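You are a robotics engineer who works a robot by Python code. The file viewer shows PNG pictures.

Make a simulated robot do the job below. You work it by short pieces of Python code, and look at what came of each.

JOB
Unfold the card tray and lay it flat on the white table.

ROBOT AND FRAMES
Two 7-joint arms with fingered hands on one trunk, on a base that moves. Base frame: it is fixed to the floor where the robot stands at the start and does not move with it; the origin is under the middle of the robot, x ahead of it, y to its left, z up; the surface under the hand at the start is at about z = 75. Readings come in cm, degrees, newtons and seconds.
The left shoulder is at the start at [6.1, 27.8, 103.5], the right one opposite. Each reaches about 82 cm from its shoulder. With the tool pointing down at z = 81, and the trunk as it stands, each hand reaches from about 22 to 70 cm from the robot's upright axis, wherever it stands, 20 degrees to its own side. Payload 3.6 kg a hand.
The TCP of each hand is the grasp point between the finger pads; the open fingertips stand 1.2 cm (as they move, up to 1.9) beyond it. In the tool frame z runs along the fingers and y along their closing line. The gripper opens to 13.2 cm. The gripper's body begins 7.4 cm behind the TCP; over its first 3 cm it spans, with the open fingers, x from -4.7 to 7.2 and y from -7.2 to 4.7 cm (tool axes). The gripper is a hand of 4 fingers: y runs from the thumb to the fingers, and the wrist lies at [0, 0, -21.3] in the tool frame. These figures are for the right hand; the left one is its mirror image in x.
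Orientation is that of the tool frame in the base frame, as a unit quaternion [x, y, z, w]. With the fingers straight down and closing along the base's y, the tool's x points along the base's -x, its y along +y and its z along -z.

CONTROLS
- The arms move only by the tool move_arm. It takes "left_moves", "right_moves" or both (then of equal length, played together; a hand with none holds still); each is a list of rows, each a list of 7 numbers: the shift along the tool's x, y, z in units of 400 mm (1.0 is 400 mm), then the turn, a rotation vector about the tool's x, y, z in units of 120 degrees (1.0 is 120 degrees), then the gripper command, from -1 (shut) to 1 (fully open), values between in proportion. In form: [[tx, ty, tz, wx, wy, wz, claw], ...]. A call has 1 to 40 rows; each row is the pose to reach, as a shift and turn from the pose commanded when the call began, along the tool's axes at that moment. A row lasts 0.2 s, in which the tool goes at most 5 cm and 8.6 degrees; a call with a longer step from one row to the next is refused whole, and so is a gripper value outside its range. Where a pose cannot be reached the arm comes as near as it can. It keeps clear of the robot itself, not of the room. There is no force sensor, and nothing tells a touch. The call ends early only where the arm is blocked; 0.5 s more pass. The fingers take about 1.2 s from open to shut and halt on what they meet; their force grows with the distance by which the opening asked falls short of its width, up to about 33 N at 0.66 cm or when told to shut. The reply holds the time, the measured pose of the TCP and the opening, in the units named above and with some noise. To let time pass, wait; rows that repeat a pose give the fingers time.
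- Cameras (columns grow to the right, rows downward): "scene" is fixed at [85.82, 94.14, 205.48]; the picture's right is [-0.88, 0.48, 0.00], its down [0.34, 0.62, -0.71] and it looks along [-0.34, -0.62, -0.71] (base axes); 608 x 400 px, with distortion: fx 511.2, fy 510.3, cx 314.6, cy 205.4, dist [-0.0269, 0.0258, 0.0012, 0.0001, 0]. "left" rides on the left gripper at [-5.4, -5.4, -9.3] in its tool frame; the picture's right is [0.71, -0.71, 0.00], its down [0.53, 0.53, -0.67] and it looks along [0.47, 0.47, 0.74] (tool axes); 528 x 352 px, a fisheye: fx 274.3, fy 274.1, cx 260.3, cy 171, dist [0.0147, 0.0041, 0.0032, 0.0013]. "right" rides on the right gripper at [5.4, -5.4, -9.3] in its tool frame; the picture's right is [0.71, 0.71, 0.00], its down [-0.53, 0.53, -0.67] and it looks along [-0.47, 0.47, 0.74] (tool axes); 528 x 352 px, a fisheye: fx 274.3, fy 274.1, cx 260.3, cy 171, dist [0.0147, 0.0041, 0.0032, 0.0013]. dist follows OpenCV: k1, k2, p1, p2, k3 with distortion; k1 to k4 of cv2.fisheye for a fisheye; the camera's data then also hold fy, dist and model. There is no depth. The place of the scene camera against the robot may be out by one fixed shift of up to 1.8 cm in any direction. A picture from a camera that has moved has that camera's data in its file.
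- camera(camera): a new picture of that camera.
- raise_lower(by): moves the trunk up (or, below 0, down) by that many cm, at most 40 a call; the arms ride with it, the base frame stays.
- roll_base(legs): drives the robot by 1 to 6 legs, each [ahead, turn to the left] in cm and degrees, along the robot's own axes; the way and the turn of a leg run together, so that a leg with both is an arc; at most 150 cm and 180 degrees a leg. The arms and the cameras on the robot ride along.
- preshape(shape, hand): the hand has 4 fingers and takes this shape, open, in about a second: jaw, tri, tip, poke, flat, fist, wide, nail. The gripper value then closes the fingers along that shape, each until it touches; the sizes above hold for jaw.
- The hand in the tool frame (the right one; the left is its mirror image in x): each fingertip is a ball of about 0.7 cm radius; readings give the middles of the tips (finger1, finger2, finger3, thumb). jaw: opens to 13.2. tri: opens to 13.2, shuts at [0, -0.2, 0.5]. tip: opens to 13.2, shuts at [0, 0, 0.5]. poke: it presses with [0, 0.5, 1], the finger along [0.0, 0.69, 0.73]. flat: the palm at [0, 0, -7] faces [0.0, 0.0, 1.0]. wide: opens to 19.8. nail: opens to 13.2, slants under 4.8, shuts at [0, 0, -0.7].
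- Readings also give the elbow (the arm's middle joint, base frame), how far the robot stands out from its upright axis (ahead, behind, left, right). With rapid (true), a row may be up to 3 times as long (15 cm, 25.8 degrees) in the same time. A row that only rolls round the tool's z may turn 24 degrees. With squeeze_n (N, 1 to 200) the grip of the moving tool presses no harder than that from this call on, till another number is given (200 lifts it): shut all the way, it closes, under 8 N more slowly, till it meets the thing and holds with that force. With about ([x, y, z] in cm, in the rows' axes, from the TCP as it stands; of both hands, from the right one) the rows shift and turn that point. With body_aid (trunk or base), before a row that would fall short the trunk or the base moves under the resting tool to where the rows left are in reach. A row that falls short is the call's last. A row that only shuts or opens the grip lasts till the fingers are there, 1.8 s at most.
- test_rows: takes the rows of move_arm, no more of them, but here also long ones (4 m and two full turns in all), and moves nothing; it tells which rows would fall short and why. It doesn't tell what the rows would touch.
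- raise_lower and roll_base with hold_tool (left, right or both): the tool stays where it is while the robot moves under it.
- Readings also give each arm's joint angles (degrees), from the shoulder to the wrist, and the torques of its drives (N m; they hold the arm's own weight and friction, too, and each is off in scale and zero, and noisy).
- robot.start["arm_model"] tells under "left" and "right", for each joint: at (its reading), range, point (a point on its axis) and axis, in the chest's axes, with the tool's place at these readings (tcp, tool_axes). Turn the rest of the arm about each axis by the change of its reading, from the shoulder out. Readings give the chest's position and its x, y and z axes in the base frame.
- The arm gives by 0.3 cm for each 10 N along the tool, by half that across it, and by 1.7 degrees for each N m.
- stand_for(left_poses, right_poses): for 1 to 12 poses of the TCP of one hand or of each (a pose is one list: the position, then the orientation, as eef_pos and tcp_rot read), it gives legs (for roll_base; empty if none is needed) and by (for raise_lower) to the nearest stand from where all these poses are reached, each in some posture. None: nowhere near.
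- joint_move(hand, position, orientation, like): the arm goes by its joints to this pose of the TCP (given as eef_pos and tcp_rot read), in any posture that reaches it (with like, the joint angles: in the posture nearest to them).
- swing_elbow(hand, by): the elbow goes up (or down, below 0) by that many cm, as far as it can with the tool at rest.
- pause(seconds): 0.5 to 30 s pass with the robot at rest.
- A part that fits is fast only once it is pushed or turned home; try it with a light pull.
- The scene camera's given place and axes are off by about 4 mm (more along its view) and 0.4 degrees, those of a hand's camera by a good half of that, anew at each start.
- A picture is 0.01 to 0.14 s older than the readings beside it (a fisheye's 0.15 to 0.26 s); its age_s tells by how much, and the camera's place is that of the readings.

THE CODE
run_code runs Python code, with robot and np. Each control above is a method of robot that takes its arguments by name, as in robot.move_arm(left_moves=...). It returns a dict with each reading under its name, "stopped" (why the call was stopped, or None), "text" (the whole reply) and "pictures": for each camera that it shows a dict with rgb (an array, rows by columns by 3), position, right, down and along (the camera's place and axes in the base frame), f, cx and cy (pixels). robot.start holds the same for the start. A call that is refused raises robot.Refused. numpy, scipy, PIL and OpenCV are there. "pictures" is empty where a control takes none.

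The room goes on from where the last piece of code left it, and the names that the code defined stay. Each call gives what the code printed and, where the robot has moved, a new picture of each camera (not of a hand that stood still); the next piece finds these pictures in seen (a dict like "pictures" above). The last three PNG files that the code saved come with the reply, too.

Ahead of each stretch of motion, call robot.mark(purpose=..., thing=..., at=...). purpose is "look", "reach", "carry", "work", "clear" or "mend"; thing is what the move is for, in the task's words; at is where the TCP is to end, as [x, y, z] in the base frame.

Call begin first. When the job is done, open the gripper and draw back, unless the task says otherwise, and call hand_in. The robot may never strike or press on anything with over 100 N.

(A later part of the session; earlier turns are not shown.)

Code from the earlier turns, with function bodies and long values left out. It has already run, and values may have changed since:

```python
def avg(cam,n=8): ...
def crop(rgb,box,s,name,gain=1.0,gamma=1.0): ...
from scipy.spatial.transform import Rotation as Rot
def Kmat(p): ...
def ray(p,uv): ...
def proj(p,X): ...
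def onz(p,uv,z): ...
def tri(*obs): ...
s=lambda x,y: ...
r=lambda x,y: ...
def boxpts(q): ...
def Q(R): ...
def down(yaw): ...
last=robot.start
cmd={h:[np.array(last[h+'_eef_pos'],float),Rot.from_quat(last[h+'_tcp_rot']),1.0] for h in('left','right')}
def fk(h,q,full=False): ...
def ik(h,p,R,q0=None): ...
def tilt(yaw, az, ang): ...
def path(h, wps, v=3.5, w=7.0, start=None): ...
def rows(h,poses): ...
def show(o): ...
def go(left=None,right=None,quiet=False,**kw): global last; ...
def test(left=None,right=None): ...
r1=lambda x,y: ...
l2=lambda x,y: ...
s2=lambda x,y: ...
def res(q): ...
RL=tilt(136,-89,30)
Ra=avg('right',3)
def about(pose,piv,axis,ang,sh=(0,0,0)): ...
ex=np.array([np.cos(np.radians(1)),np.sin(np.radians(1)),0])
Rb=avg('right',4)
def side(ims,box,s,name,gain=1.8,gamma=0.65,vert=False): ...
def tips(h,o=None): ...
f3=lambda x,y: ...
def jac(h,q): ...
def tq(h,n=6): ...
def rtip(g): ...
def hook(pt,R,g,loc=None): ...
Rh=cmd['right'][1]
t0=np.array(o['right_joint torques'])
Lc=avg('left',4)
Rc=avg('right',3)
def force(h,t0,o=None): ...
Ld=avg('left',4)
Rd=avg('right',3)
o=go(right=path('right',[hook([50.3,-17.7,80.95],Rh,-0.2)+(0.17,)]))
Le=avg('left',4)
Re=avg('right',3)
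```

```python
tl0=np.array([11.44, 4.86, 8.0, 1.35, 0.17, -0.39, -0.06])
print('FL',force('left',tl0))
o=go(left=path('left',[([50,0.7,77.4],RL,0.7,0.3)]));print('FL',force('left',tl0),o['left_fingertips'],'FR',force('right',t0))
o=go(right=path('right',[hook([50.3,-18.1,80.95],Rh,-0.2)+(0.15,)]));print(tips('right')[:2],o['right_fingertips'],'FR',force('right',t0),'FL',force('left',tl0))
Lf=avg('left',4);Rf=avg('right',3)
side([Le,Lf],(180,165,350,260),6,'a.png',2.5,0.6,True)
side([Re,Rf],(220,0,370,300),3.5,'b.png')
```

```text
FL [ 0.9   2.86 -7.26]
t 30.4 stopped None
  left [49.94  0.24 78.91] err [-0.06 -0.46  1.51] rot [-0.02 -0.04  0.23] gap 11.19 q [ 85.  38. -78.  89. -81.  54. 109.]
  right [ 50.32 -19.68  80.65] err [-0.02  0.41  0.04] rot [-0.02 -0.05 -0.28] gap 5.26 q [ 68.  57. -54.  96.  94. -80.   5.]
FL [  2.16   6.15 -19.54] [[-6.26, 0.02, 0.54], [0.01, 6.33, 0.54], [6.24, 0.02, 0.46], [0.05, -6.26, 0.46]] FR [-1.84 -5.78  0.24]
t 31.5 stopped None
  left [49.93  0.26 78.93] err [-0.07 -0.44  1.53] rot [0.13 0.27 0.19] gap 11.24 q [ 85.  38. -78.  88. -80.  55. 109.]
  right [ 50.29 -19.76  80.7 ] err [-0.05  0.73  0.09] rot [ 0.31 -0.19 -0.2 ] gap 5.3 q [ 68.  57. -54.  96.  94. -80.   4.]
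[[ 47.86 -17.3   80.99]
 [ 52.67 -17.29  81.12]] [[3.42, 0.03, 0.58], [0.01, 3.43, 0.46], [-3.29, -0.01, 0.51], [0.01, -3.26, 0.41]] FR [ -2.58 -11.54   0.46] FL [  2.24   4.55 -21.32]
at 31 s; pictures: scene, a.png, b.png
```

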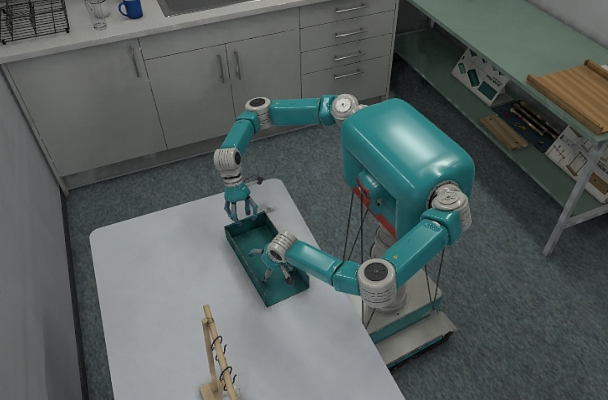

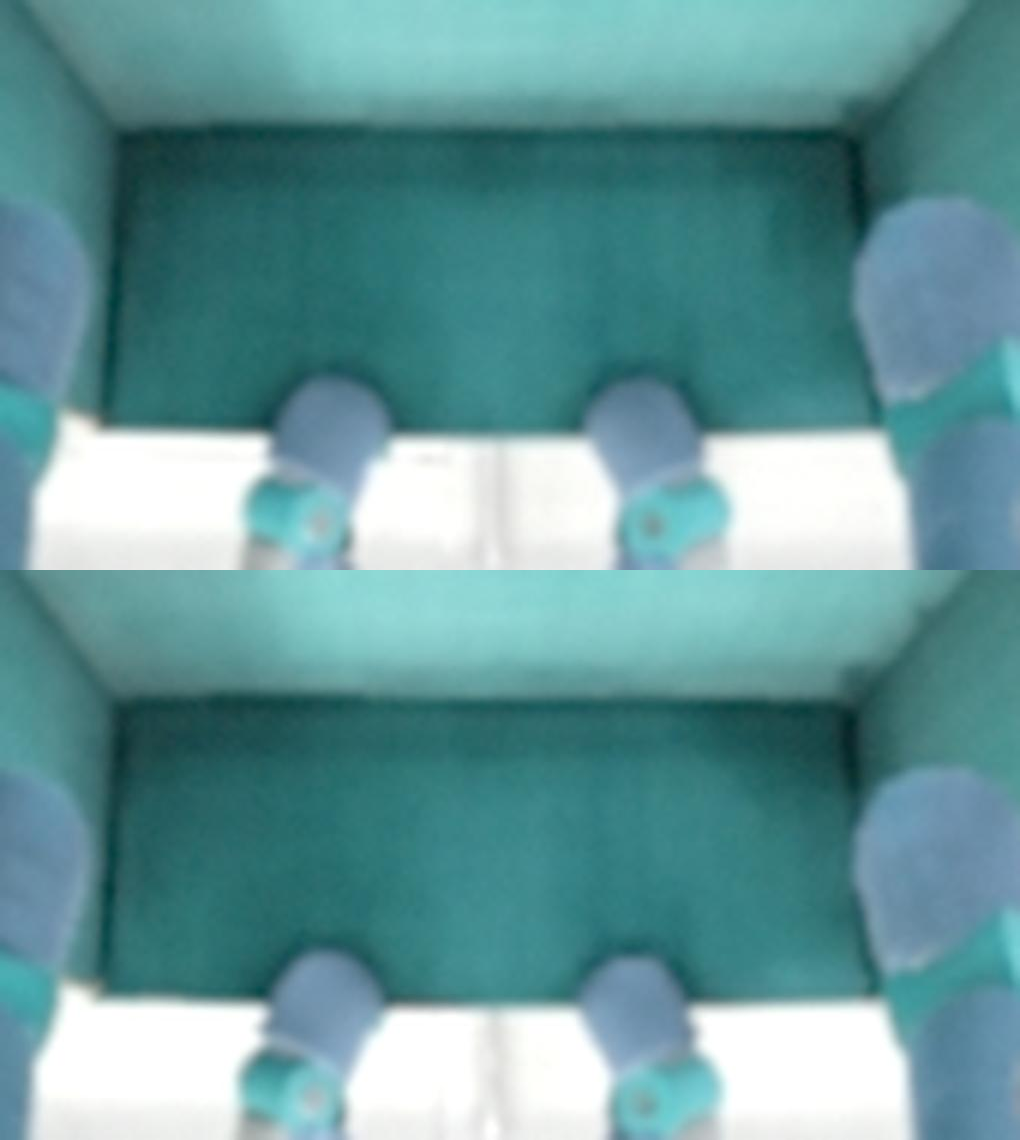

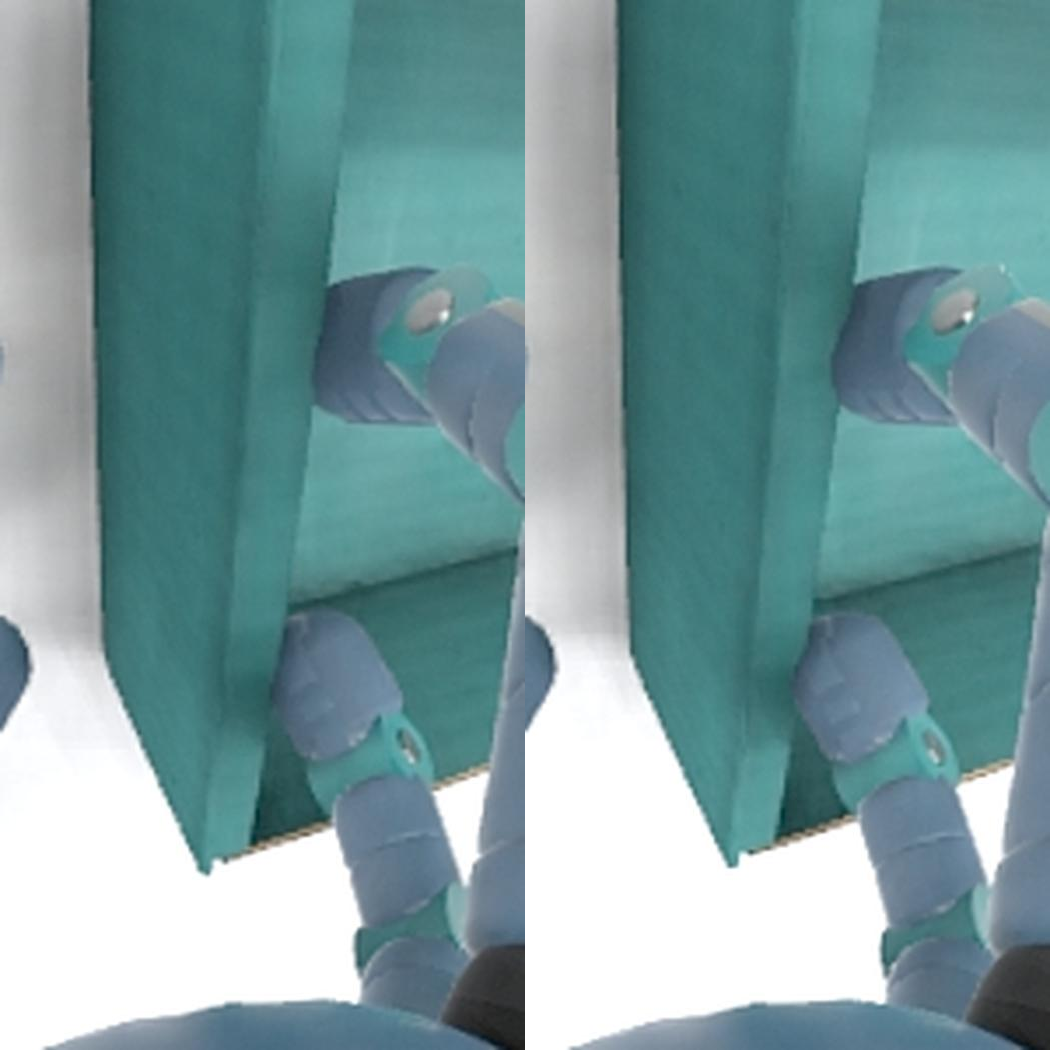

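```python
prev=tips('right')[:2,1].mean()
for y,z in [(-18.4,80.8),(-18.7,80.8)]:
    o=go(right=path('right',[hook([50.3,y,z],Rh,-0.2)+(0.15,)]),quiet=True)
    T=tips('right')[:2];print(y,T.mean(0),'FR',force('right',t0),'FL',force('left',tl0),o['left_eef_pos'],o['stopped'])
    if prev-T[:,1].mean()>0.45:break
    prev=T[:,1].mean()
Lg=avg('left',4);Rg_=avg('right',3)
side([Lf,Lg],(180,165,350,260),6,'a.png',2.5,0.6,True)
side([Rf,Rg_],(220,0,370,300),3.5,'b.png')
```

```text
-18.4 [ 50.23 -17.47  80.86] FR [ -2.79 -15.33  -2.78] FL [  2.99   6.19 -21.22] [49.93, 0.22, 78.95] None
-18.7 [ 50.15 -17.79  80.98] FR [ -0.48 -14.1   -3.47] FL [  1.68   6.03 -20.74] [49.99, 0.22, 78.96] None
at 34 s; pictures: scene, right, a.png, b.png
```

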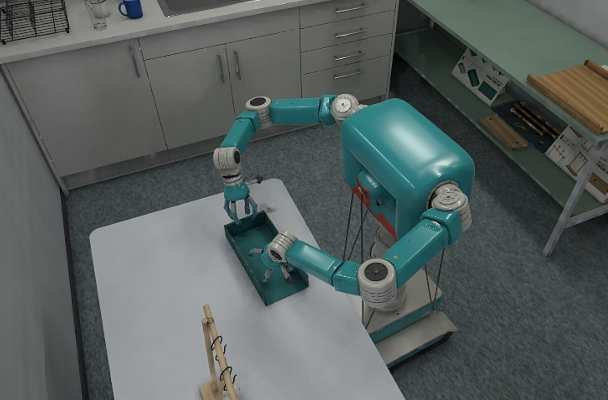

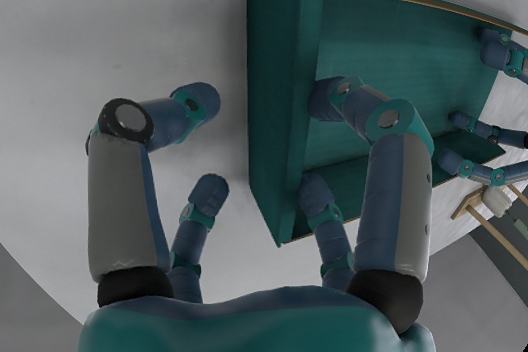

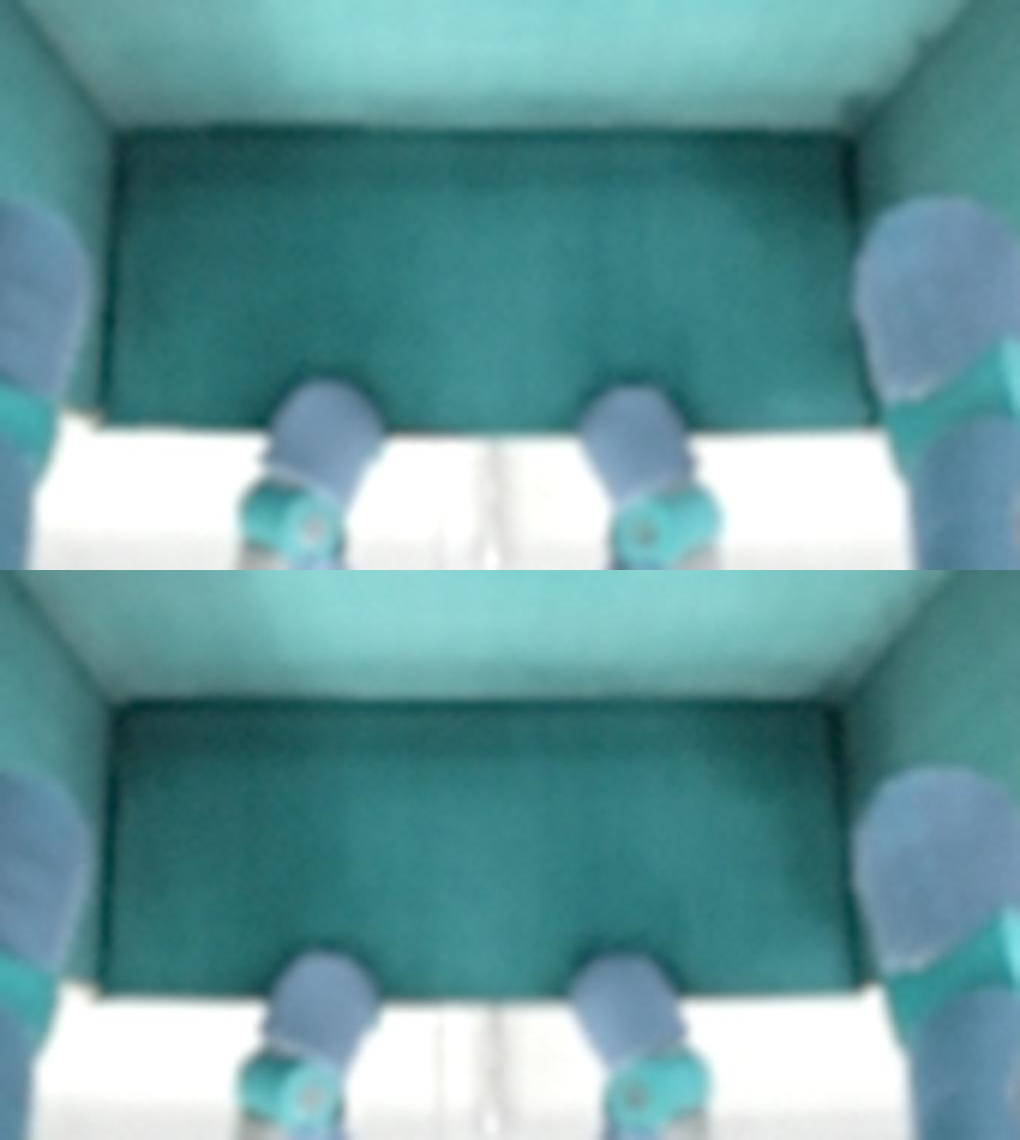

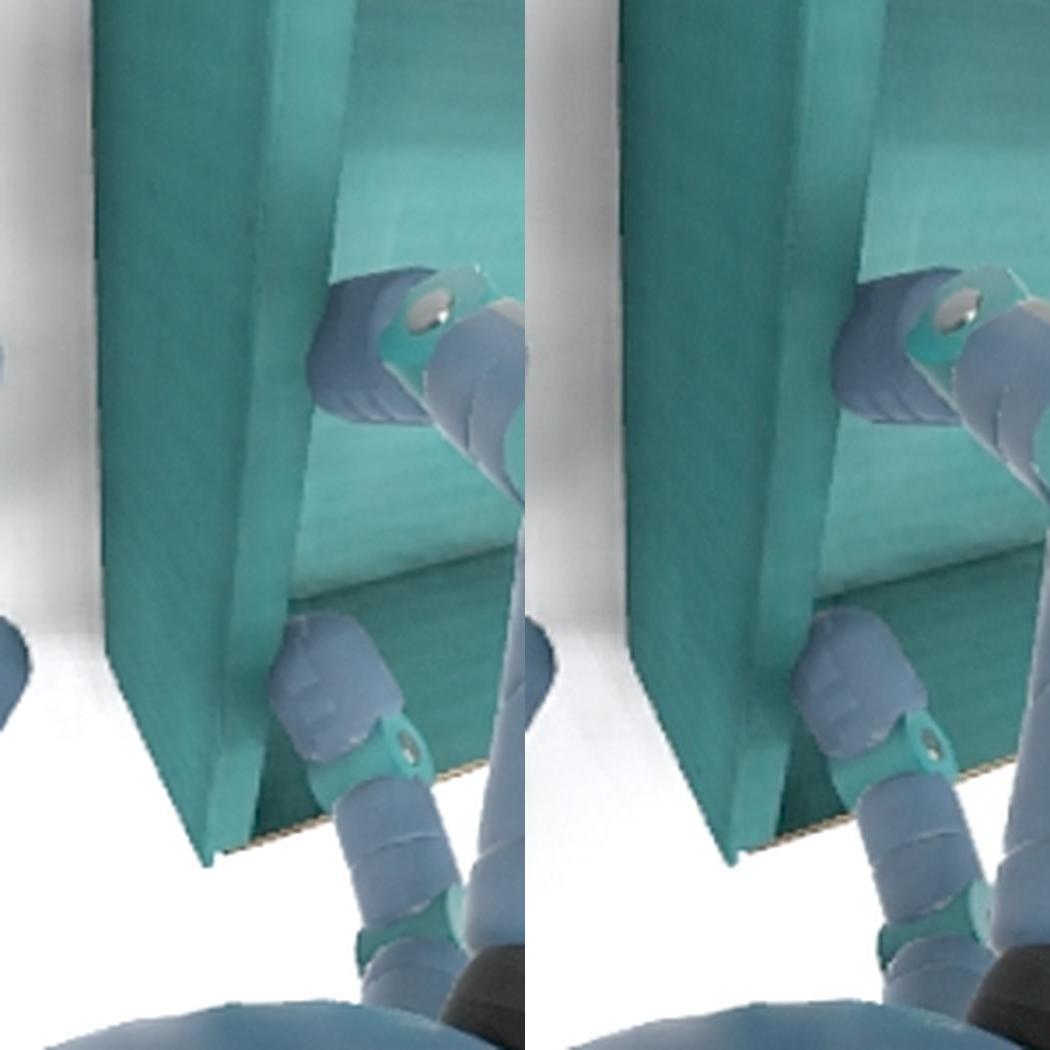

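```python
robot.mark(purpose='work',thing='side walls of the card tray, spread so their ears lift the flap',at=[50,1,80.9])
RL2=tilt(91,-89,30)
pL=path('left',[([50,0.5,79.8],RL,0.7,1.2),([49.95,1,80.8],RL2,0.52)],w=7.5)
pR=path('right',[hook([50.3,-17.0,81.2],Rh,-0.2)+(0.9,),hook([50.3,-17.3,83.5],Rh,-0.2)+(1.2,)])
o=go(left=pL,right=pR);print(tips('left'))
Lh=avg('left',4);Rh_=avg('right',4)
crop(Rh_['rgb'],(200,0,528,300),3.3,'a.png',1.6,0.7)
```

```text
t 35.9 stopped None
  left [49.85  1.   80.99] err [-0.1   0.    0.19] rot [-0.23 -0.14  0.04] gap 10.2 q [ 85.  40. -74.  90. -81.  58.  65.]
  right [ 50.27 -19.4   83.23] err [-0.07  0.29  0.07] rot [ 0.09 -0.09 -0.29] gap 5.26 q [ 70.  57. -53.  96.  96. -83.   6.]
[[49.76  5.65 77.67]
 [44.19  0.69 80.54]
 [49.89 -4.16 83.48]
 [55.49  0.88 80.57]]
at 36 s; pictures: scene, right, left, a.png
```

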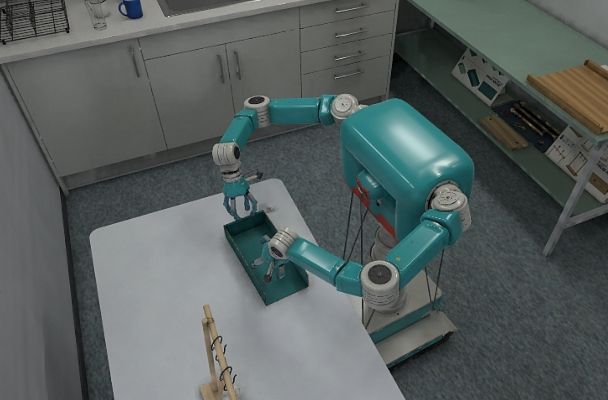

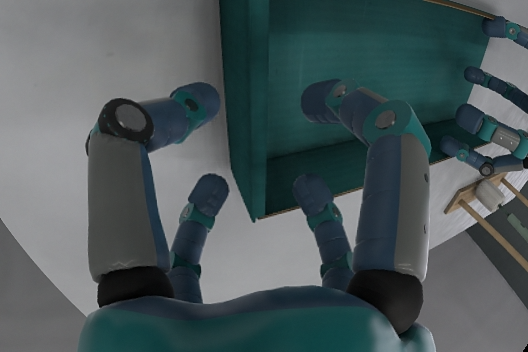

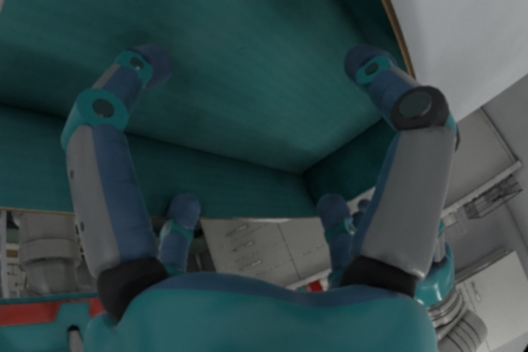

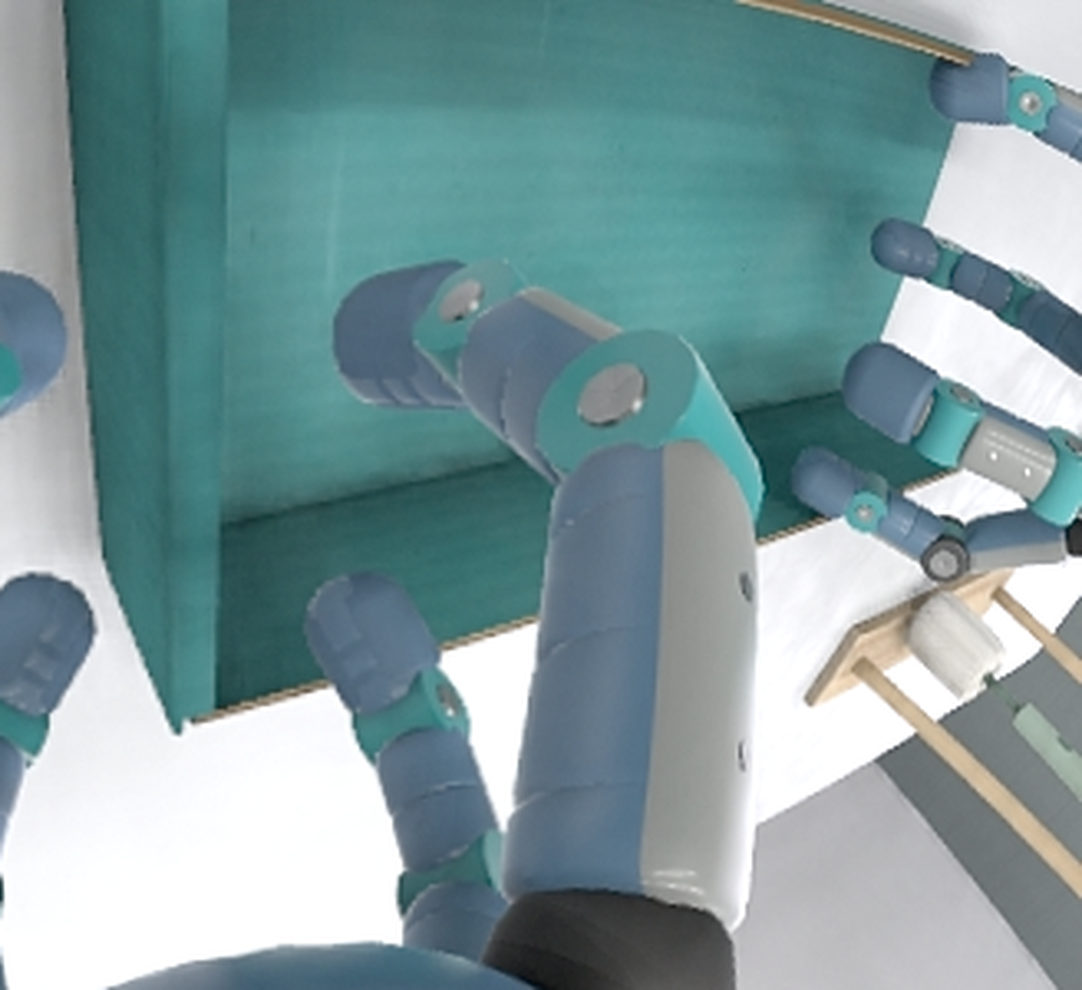

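```python
o=go(left=path('left',[([49.95,1,80.55],None,0.52)])+[(np.array([49.95,1,80.55]),RL2,0.72)]*2,quiet=True);print(o['left_finger_gap'],o['left_fingertips'])
Ri=avg('right',3)
o=go(left=path('left',[(None,None,0.85)])*3,quiet=True);print(o['left_finger_gap'],o['left_fingertips'])
Rj=avg('right',3);Lj=avg('left',3)
side([Rh_,Ri,Rj],(205,100,305,240),4.5,'a.png')
side([Lh,Lj],(270,110,410,230),4.5,'b.png',2.2,0.6)
```

```text
11.24 [[-6.32, 0.01, 0.57], [-0.01, 6.24, 0.69], [6.26, 0.06, 0.51], [0.0, -6.31, 0.53]]
12.26 [[-6.69, 0.04, 0.47], [-0.02, 6.86, 0.48], [6.85, 0.03, 0.43], [-0.06, -6.83, 0.47]]
at 38 s; pictures: scene, left, a.png, b.png
```

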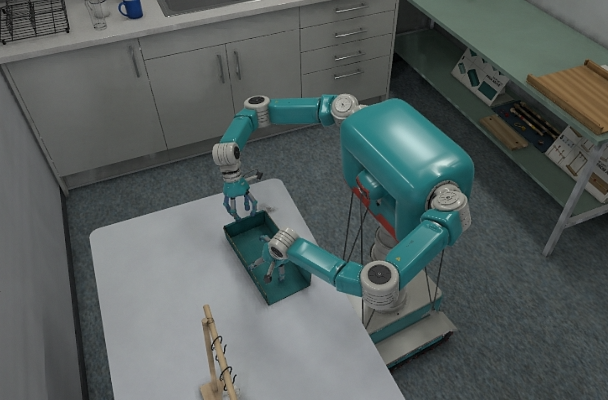

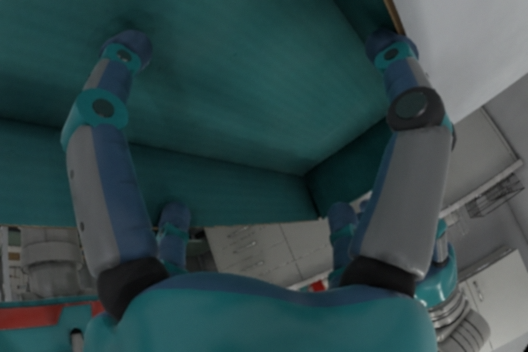

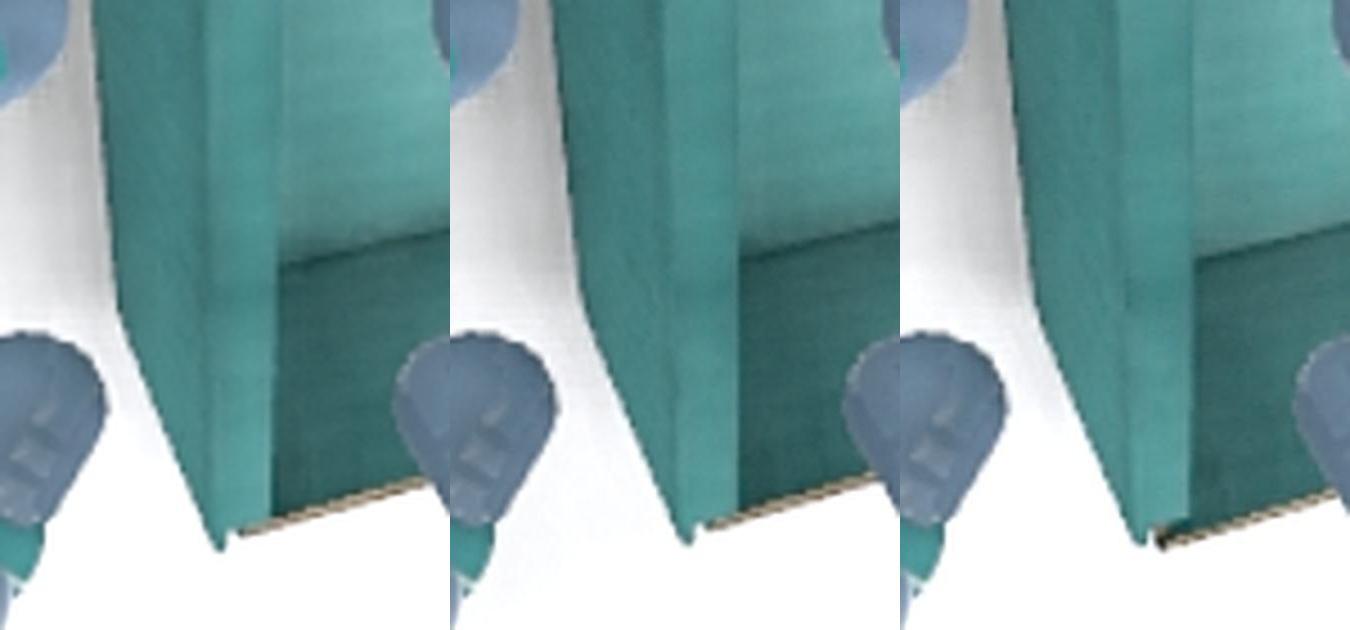

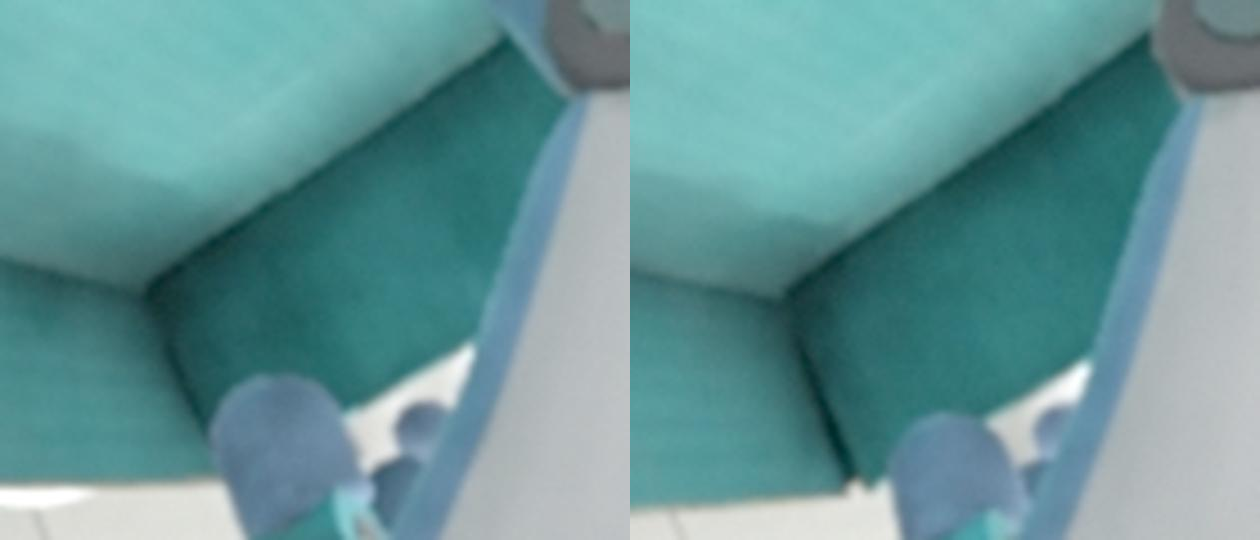

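```python
o=go(left=path('left',[(None,None,1.0)])*3,quiet=True);print(o['left_finger_gap'],o['left_fingertips'],o['left_eef_pos'])
Rk=avg('right',5);Lk=avg('left',5)
side([Rj,Rk],(225,150,305,240),8,'a.png')
side([Lj,Lk],(270,110,410,230),4.5,'b.png',2.2,0.6)
```

```text
12.7 [[-7.2, 0.02, 0.52], [-0.07, 6.86, 0.26], [7.34, 0.01, 0.53], [0.0, -6.67, 0.64]] [49.79, 0.96, 80.89]
at 40 s; pictures: scene, left, a.png, b.png
```

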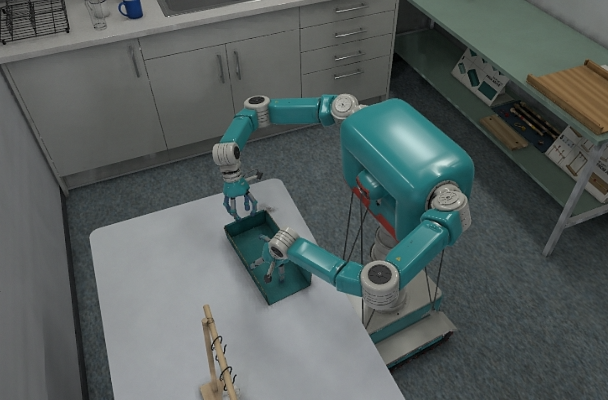

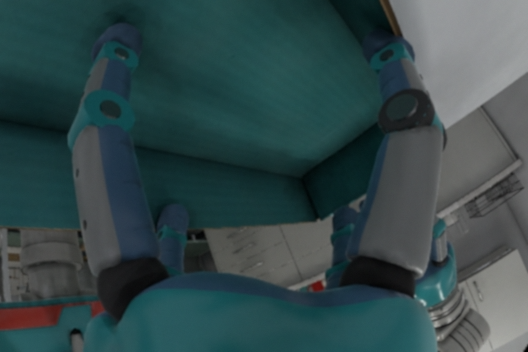

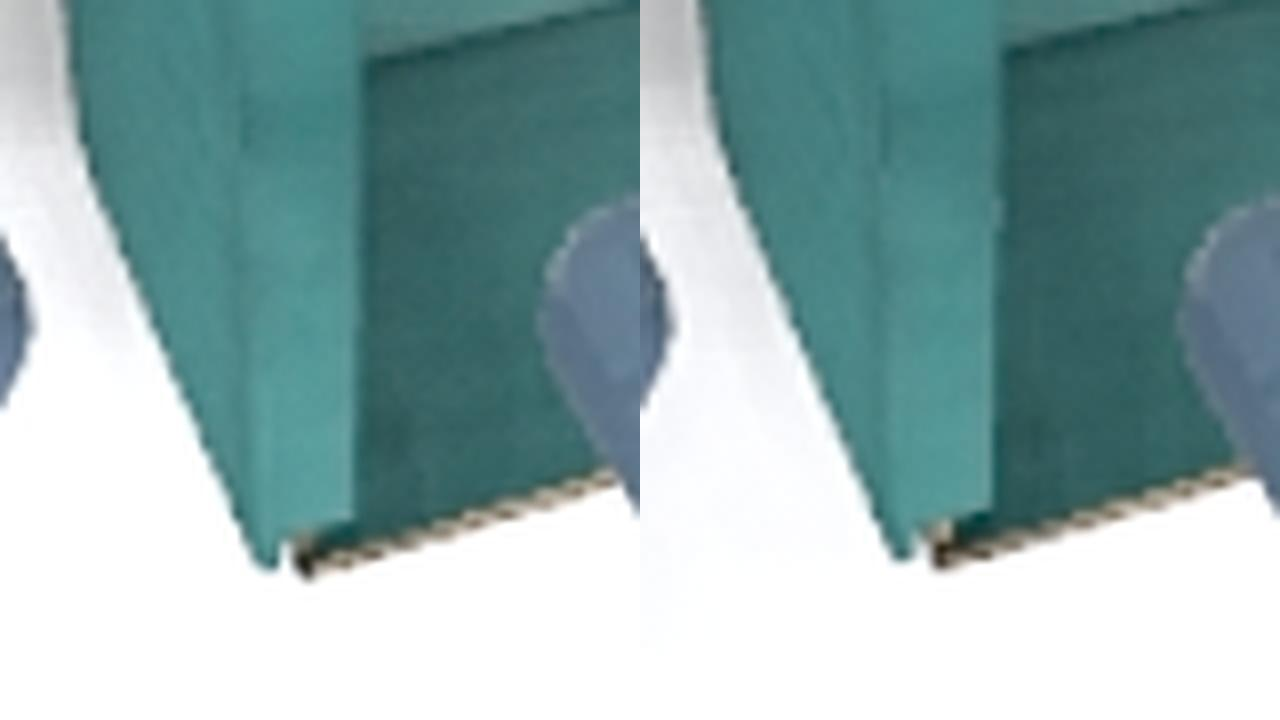

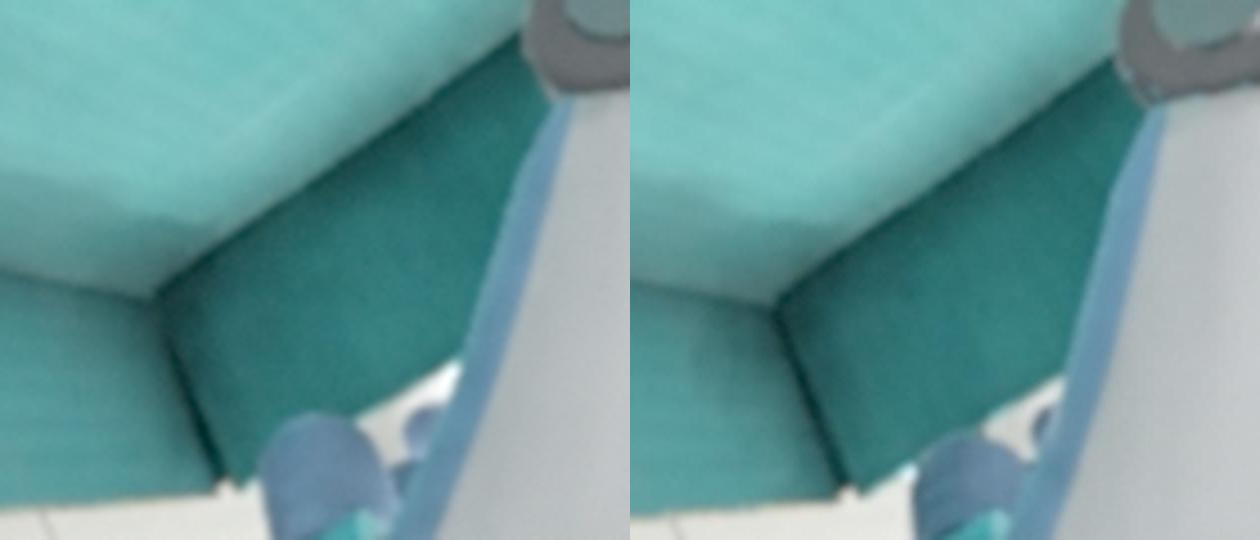

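```python
def prof(p,row,c0,c1,h=6):
    return p['rgb'][row-h:row+h,c0:c1,1].mean(0)
import matplotlib
matplotlib.use('Agg')
import matplotlib.pyplot as plt
fig,ax=plt.subplots(3,1,figsize=(11,11))
for a,row in zip(ax,(15,60,190)):
    for n,p in dict(h=Rh_,i=Ri,j=Rj,k=Rk).items():
        a.plot(range(215,285),prof(p,row,215,285),label=n)
    a.legend();a.grid();a.set_ylim(20,100)
plt.tight_layout();plt.savefig('a.png')
side([Rh_,Rj,Rk],(210,0,290,120),5,'b.png',2.2,0.8)
```

```text
Traceback (most recent call last):
  File "code25", line 4, in <module>
    import matplotlib
ModuleNotFoundError: No module named 'matplotlib'
at 40 s; pictures: none, as the robot has not moved
```

```python
for row in (15,60,190):
    for n,p in dict(h=Rh_,i=Ri,j=Rj,k=Rk).items():
        pr=prof(p,row,242,276);print(row,n,' '.join('%3d'%v for v in pr))
side([Rh_,Rj,Rk],(210,0,290,120),5,'b.png',2.2,0.8)
```

```text
15 h  46  46  45  44  43  44  47  51  56  54  56  57  58  59  60  61  62  62  62  63  62  62  61  61  60  60  56  47  43  44  44  44  44  44
15 i  43  43  41  41  40  42  46  50  53  52  54  56  57  58  60  60  61  61  61  60  60  59  58  57  57  56  48  43  42  42  42  42  43  44
15 j  47  47  46  45  44  43  44  49  53  57  55  57  59  61  62  63  63  64  63  64  64  63  63  62  60  60  59  55  49  45  45  45  45  45
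15 k  43  43  43  42  41  40  40  40  45  49  53  53  54  57  57  58  58  59  58  58  59  59  58  58  57  56  56  56  53  47  43  44  44  43
60 h  46  46  45  44  41  40  41  42  45  47  47  48  49  50  51  52  52  53  53  53  53  52  52  51  50  48  55  69  67  68  69  68  69  68
60 i  44  44  43  42  41  39  38  39  41  44  47  47  48  49  50  50  51  51  52  51  51  50  49  49  48  46  49  57  64  65  65  65  66  65
60 j  46  45  45  44  43  42  40  39  38  40  46  50  51  52  53  54  54  55  55  55  55  55  54  53  52  51  50  50  58  68  69  69  69  69
60 k  43  43  43  43  42  41  39  37  36  37  41  48  50  50  50  50  51  51  51  50  50  49  49  48  47  46  45  43  38  60  64  64  64  64
190 h  53  53  54  53  53  54  53  51  49  49  53  57  56  56  58  60  61  63  64  64  63  62  63  46  35  31  32  31  31  32  32  32  32  32
190 i 101  85  68  52  51  51  52  52  52  52  51  49  47  51  56  58  58  59  59  60  59  59  59  59  58  58  55  33  28  29  29  29  30  30
190 j 112  95  79  63  56  55  56  57  57  57  56  54  52  52  55  58  59  60  61  62  62  62  62  63  63  62  61  48  36  31  32  32  32  33
190 k 108  92  76  60  52  52  53  53  53  54  53  51  49  50  54  56  57  57  58  59  59  59  59  59  59  58  57  39  32  30  30  30  32  31
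at 40 s; pictures: b.png
```

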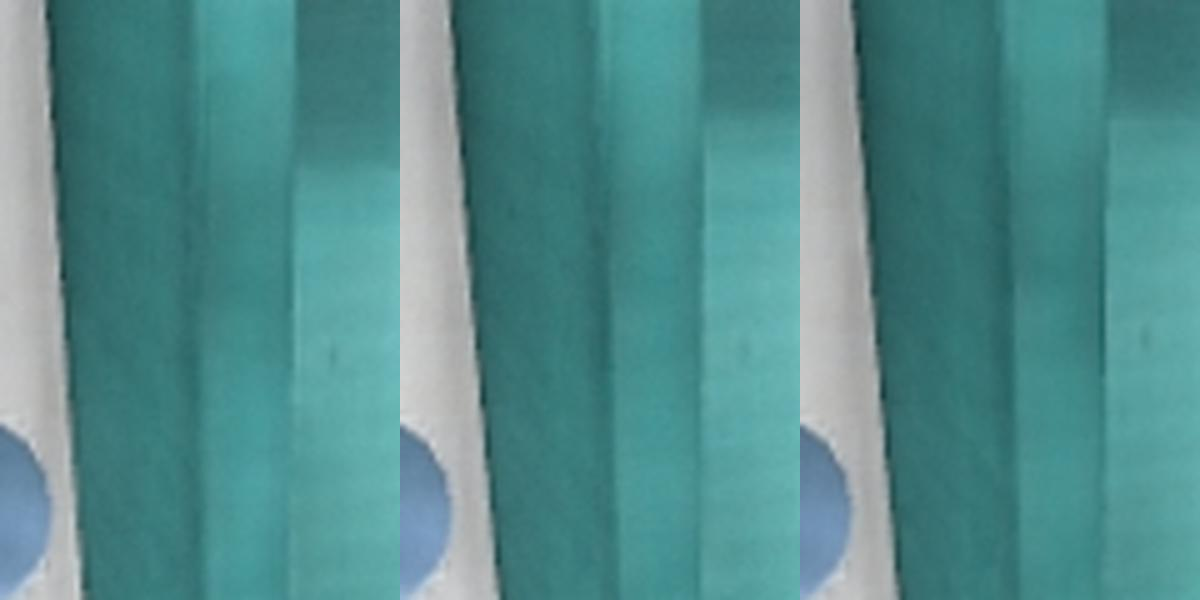

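```python
for uv in [(249.8,15),(270.6,15),(252.3,60),(270.4,60),(255,190),(268.7,190),(268.3,213)]:print(onz(Rk,uv,81.1))
print(tips('left'))
def pinchpose(yw,yaw,ang,zo):
    # outer ball centre at height zo, wall middle at yw
    R=tilt(yaw,yaw+135,ang);zc=zo+1.15*np.tan(np.radians(ang))
    return (np.array([50.3,yw,zc])-R.apply([0,0,0.5]),R)
for a in(-22,0,25):
    p_,R_=pinchpose(-18.5,-42,a,80.3);print(a,p_,ik('right',p_,R_))
```

```text
[ 44.68 -19.35  81.1 ]
[ 44.72 -18.46  81.1 ]
[ 46.65 -19.24  81.1 ]
[ 46.74 -18.41  81.1 ]
[ 54.55 -19.11  81.1 ]
[ 54.85 -18.22  81.1 ]
[ 57.08 -18.17  81.1 ]
[[49.66  6.93 76.84]
 [42.93  0.74 80.59]
 [49.91 -5.66 84.1 ]
 [56.47  0.79 80.37]]
-22 [ 50.29 -18.31  80.3 ] (array([  86.06,   37.53,  -74.23,   88.37,   77.8 , -106.19,   18.9 ]), np.float64(0.000452749914104644))
0 [ 50.3 -18.5  80.8] (array([ 78.45,  48.19, -63.6 ,  94.24,  84.92, -93.18,  12.93]), np.float64(0.00024258538322574212))
25 [ 50.31 -18.71  81.29] (array([ 66.17,  56.09, -51.76,  94.97,  97.38, -78.72,   0.32]), np.float64(9.938896399825416e-05))
at 40 s; pictures: none, as the robot has not moved
```

```python
yaw=-43.5
p_,R_=pinchpose(-18.97,yaw,-20,80.3)
robot.mark(purpose='work',thing='inner flap of the card tray, out of its slots',at=list(p_))
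o=go(right=path('right',[(p_+[0,0,2.0],tilt(yaw,yaw+135,-5),-0.35),(p_,R_,-0.35,1.0)]),quiet=True)
o=go(right=path('right',[(None,None,-1)]));print(tips('right'),o['right_fingertips'])
Rm_=avg('right',3);Lm=avg('left',4)
pinch0=tuple(cmd['right']);piv=np.array([50.3,-19.42,80.3])
o=go(right=[about(pinch0,piv,ex,a) for a in np.linspace(4,44,11)]);print(tips('right'),o['right_fingertips'])
Rn=avg('right',4);Ln=avg('left',4)
side([Rm_,Rn],(190,0,340,300),3.5,'a.png')
side([Lm,Ln],(270,110,410,230),4.5,'b.png',2.2,0.6)
```

```text
t 43.6 stopped None
  left [49.72  0.88 80.89] err [-0.23 -0.12  0.34] rot [-0.08 -0.14  0.04] gap 13.03 q [ 85.  40. -74.  91. -81.  58.  65.]
  right [ 50.18 -18.69  80.45] err [-0.12  0.11  0.1 ] rot [ 1.   -0.22 -0.12] gap 1.71 q [  88.   40.  -77.   90.   82. -102.   20.]
[[ 49.07 -17.86  79.73]
 [ 51.22 -17.81  79.71]
 [ 50.96 -19.53  80.25]
 [ 49.44 -19.6   80.36]] [[1.51, -0.03, 0.4], [0.0, 1.49, 0.42], [-1.07, 0.01, 0.47], [-0.04, -1.12, 0.37]]
t 46.4 stopped None
  left [49.75  1.01 80.93] err [-0.2   0.01  0.38] rot [ 0.    0.1  -0.02] gap 13.16 q [ 85.  40. -74.  90. -81.  58.  65.]
  right [ 50.38 -19.01  80.41] err [ 0.08 -0.   -0.36] rot [-1.93  0.17 -0.8 ] gap 1.71 q [ 70.  58. -58.  96.  97. -76.   4.]
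[[ 49.23 -17.76  80.32]
 [ 51.51 -17.66  80.38]
 [ 51.07 -19.6   79.99]
 [ 49.76 -19.58  80.09]] [[1.61, 0.0, 0.56], [0.06, 1.68, 0.53], [-0.99, -0.02, 0.17], [-0.01, -0.9, 0.08]]
at 46 s; pictures: scene, right, left, a.png, b.png
```

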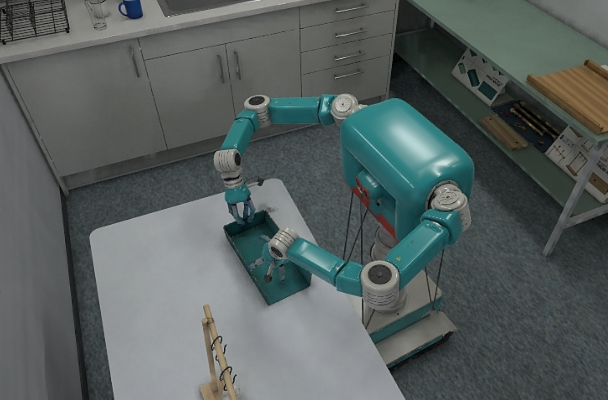

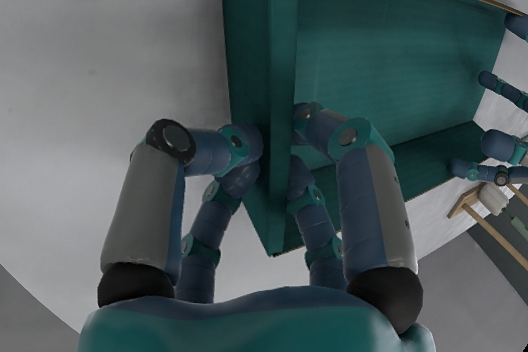

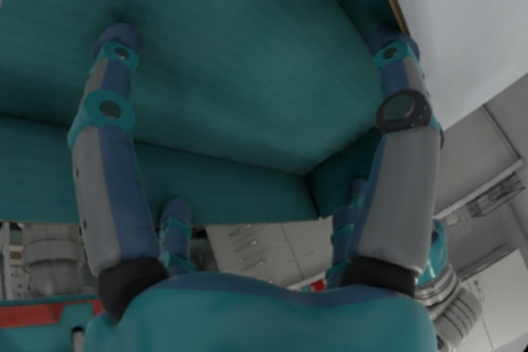

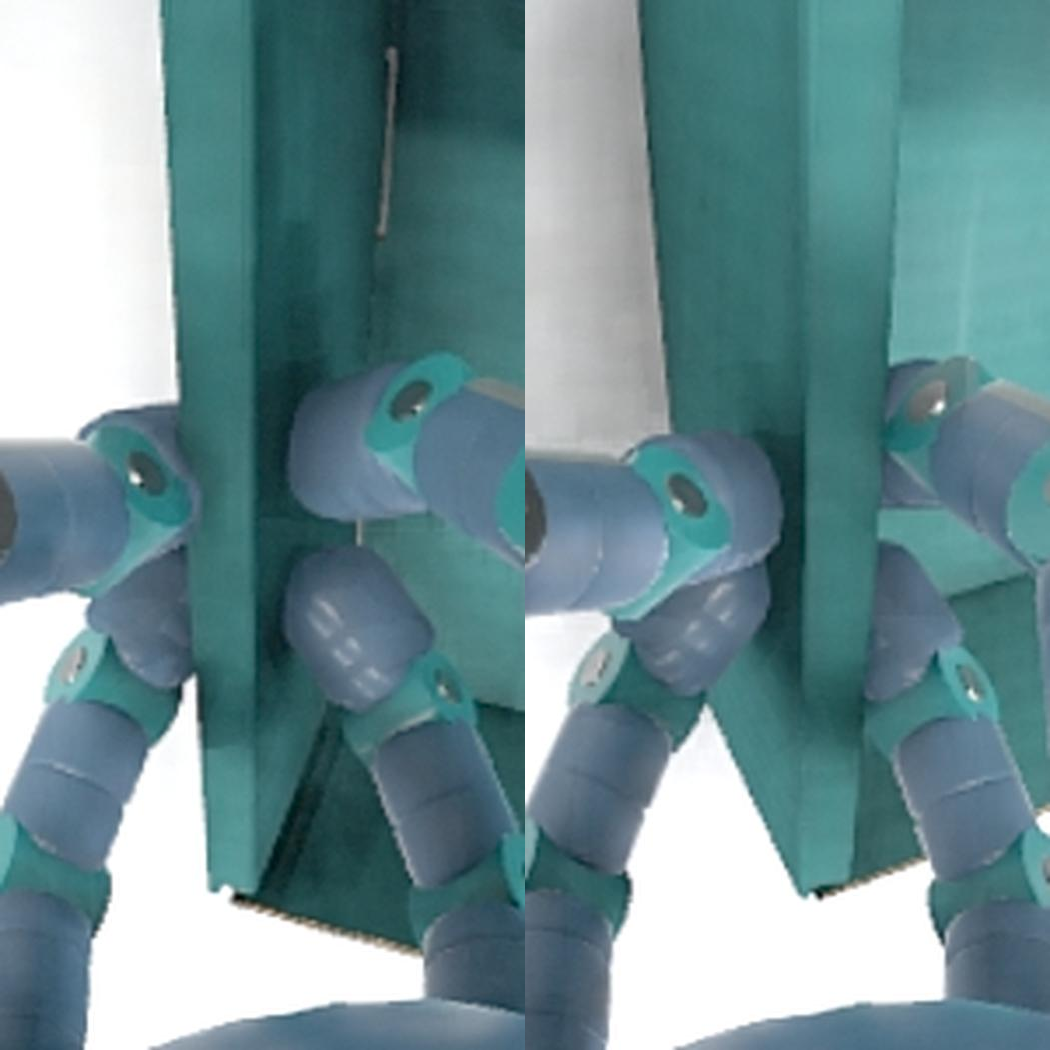

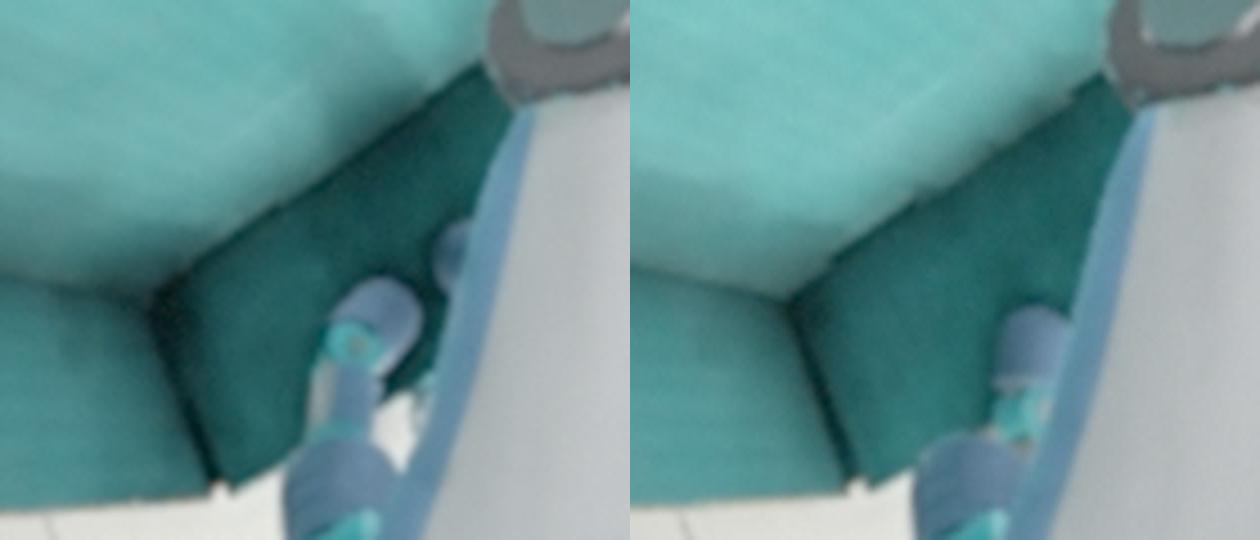

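```python
print(last['left_fingertips'],tips('left'),last['right_joint torques'])
Ln=avg('left',12)
side([Lk,Ln],(290,120,390,230),6.5,'a.png',2.4,0.6)
side([Rm_],(270,0,330,80),10,'b.png',2.4,0.6)
side([Rk,Rn],(235,195,315,275),8,'c.png')
```

```text
[[-7.2, 0.02, 0.52], [-0.05, 6.76, 0.71], [7.34, 0.01, 0.53], [0.02, -6.99, 0.6]] [[49.62  6.98 76.88]
 [43.    0.58 80.3 ]
 [49.86 -5.61 84.14]
 [56.74  0.81 80.41]] [16.31, 3.07, 8.49, 2.47, 1.72, 1.49, -0.13]
at 46 s; pictures: a.png, b.png, c.png
```

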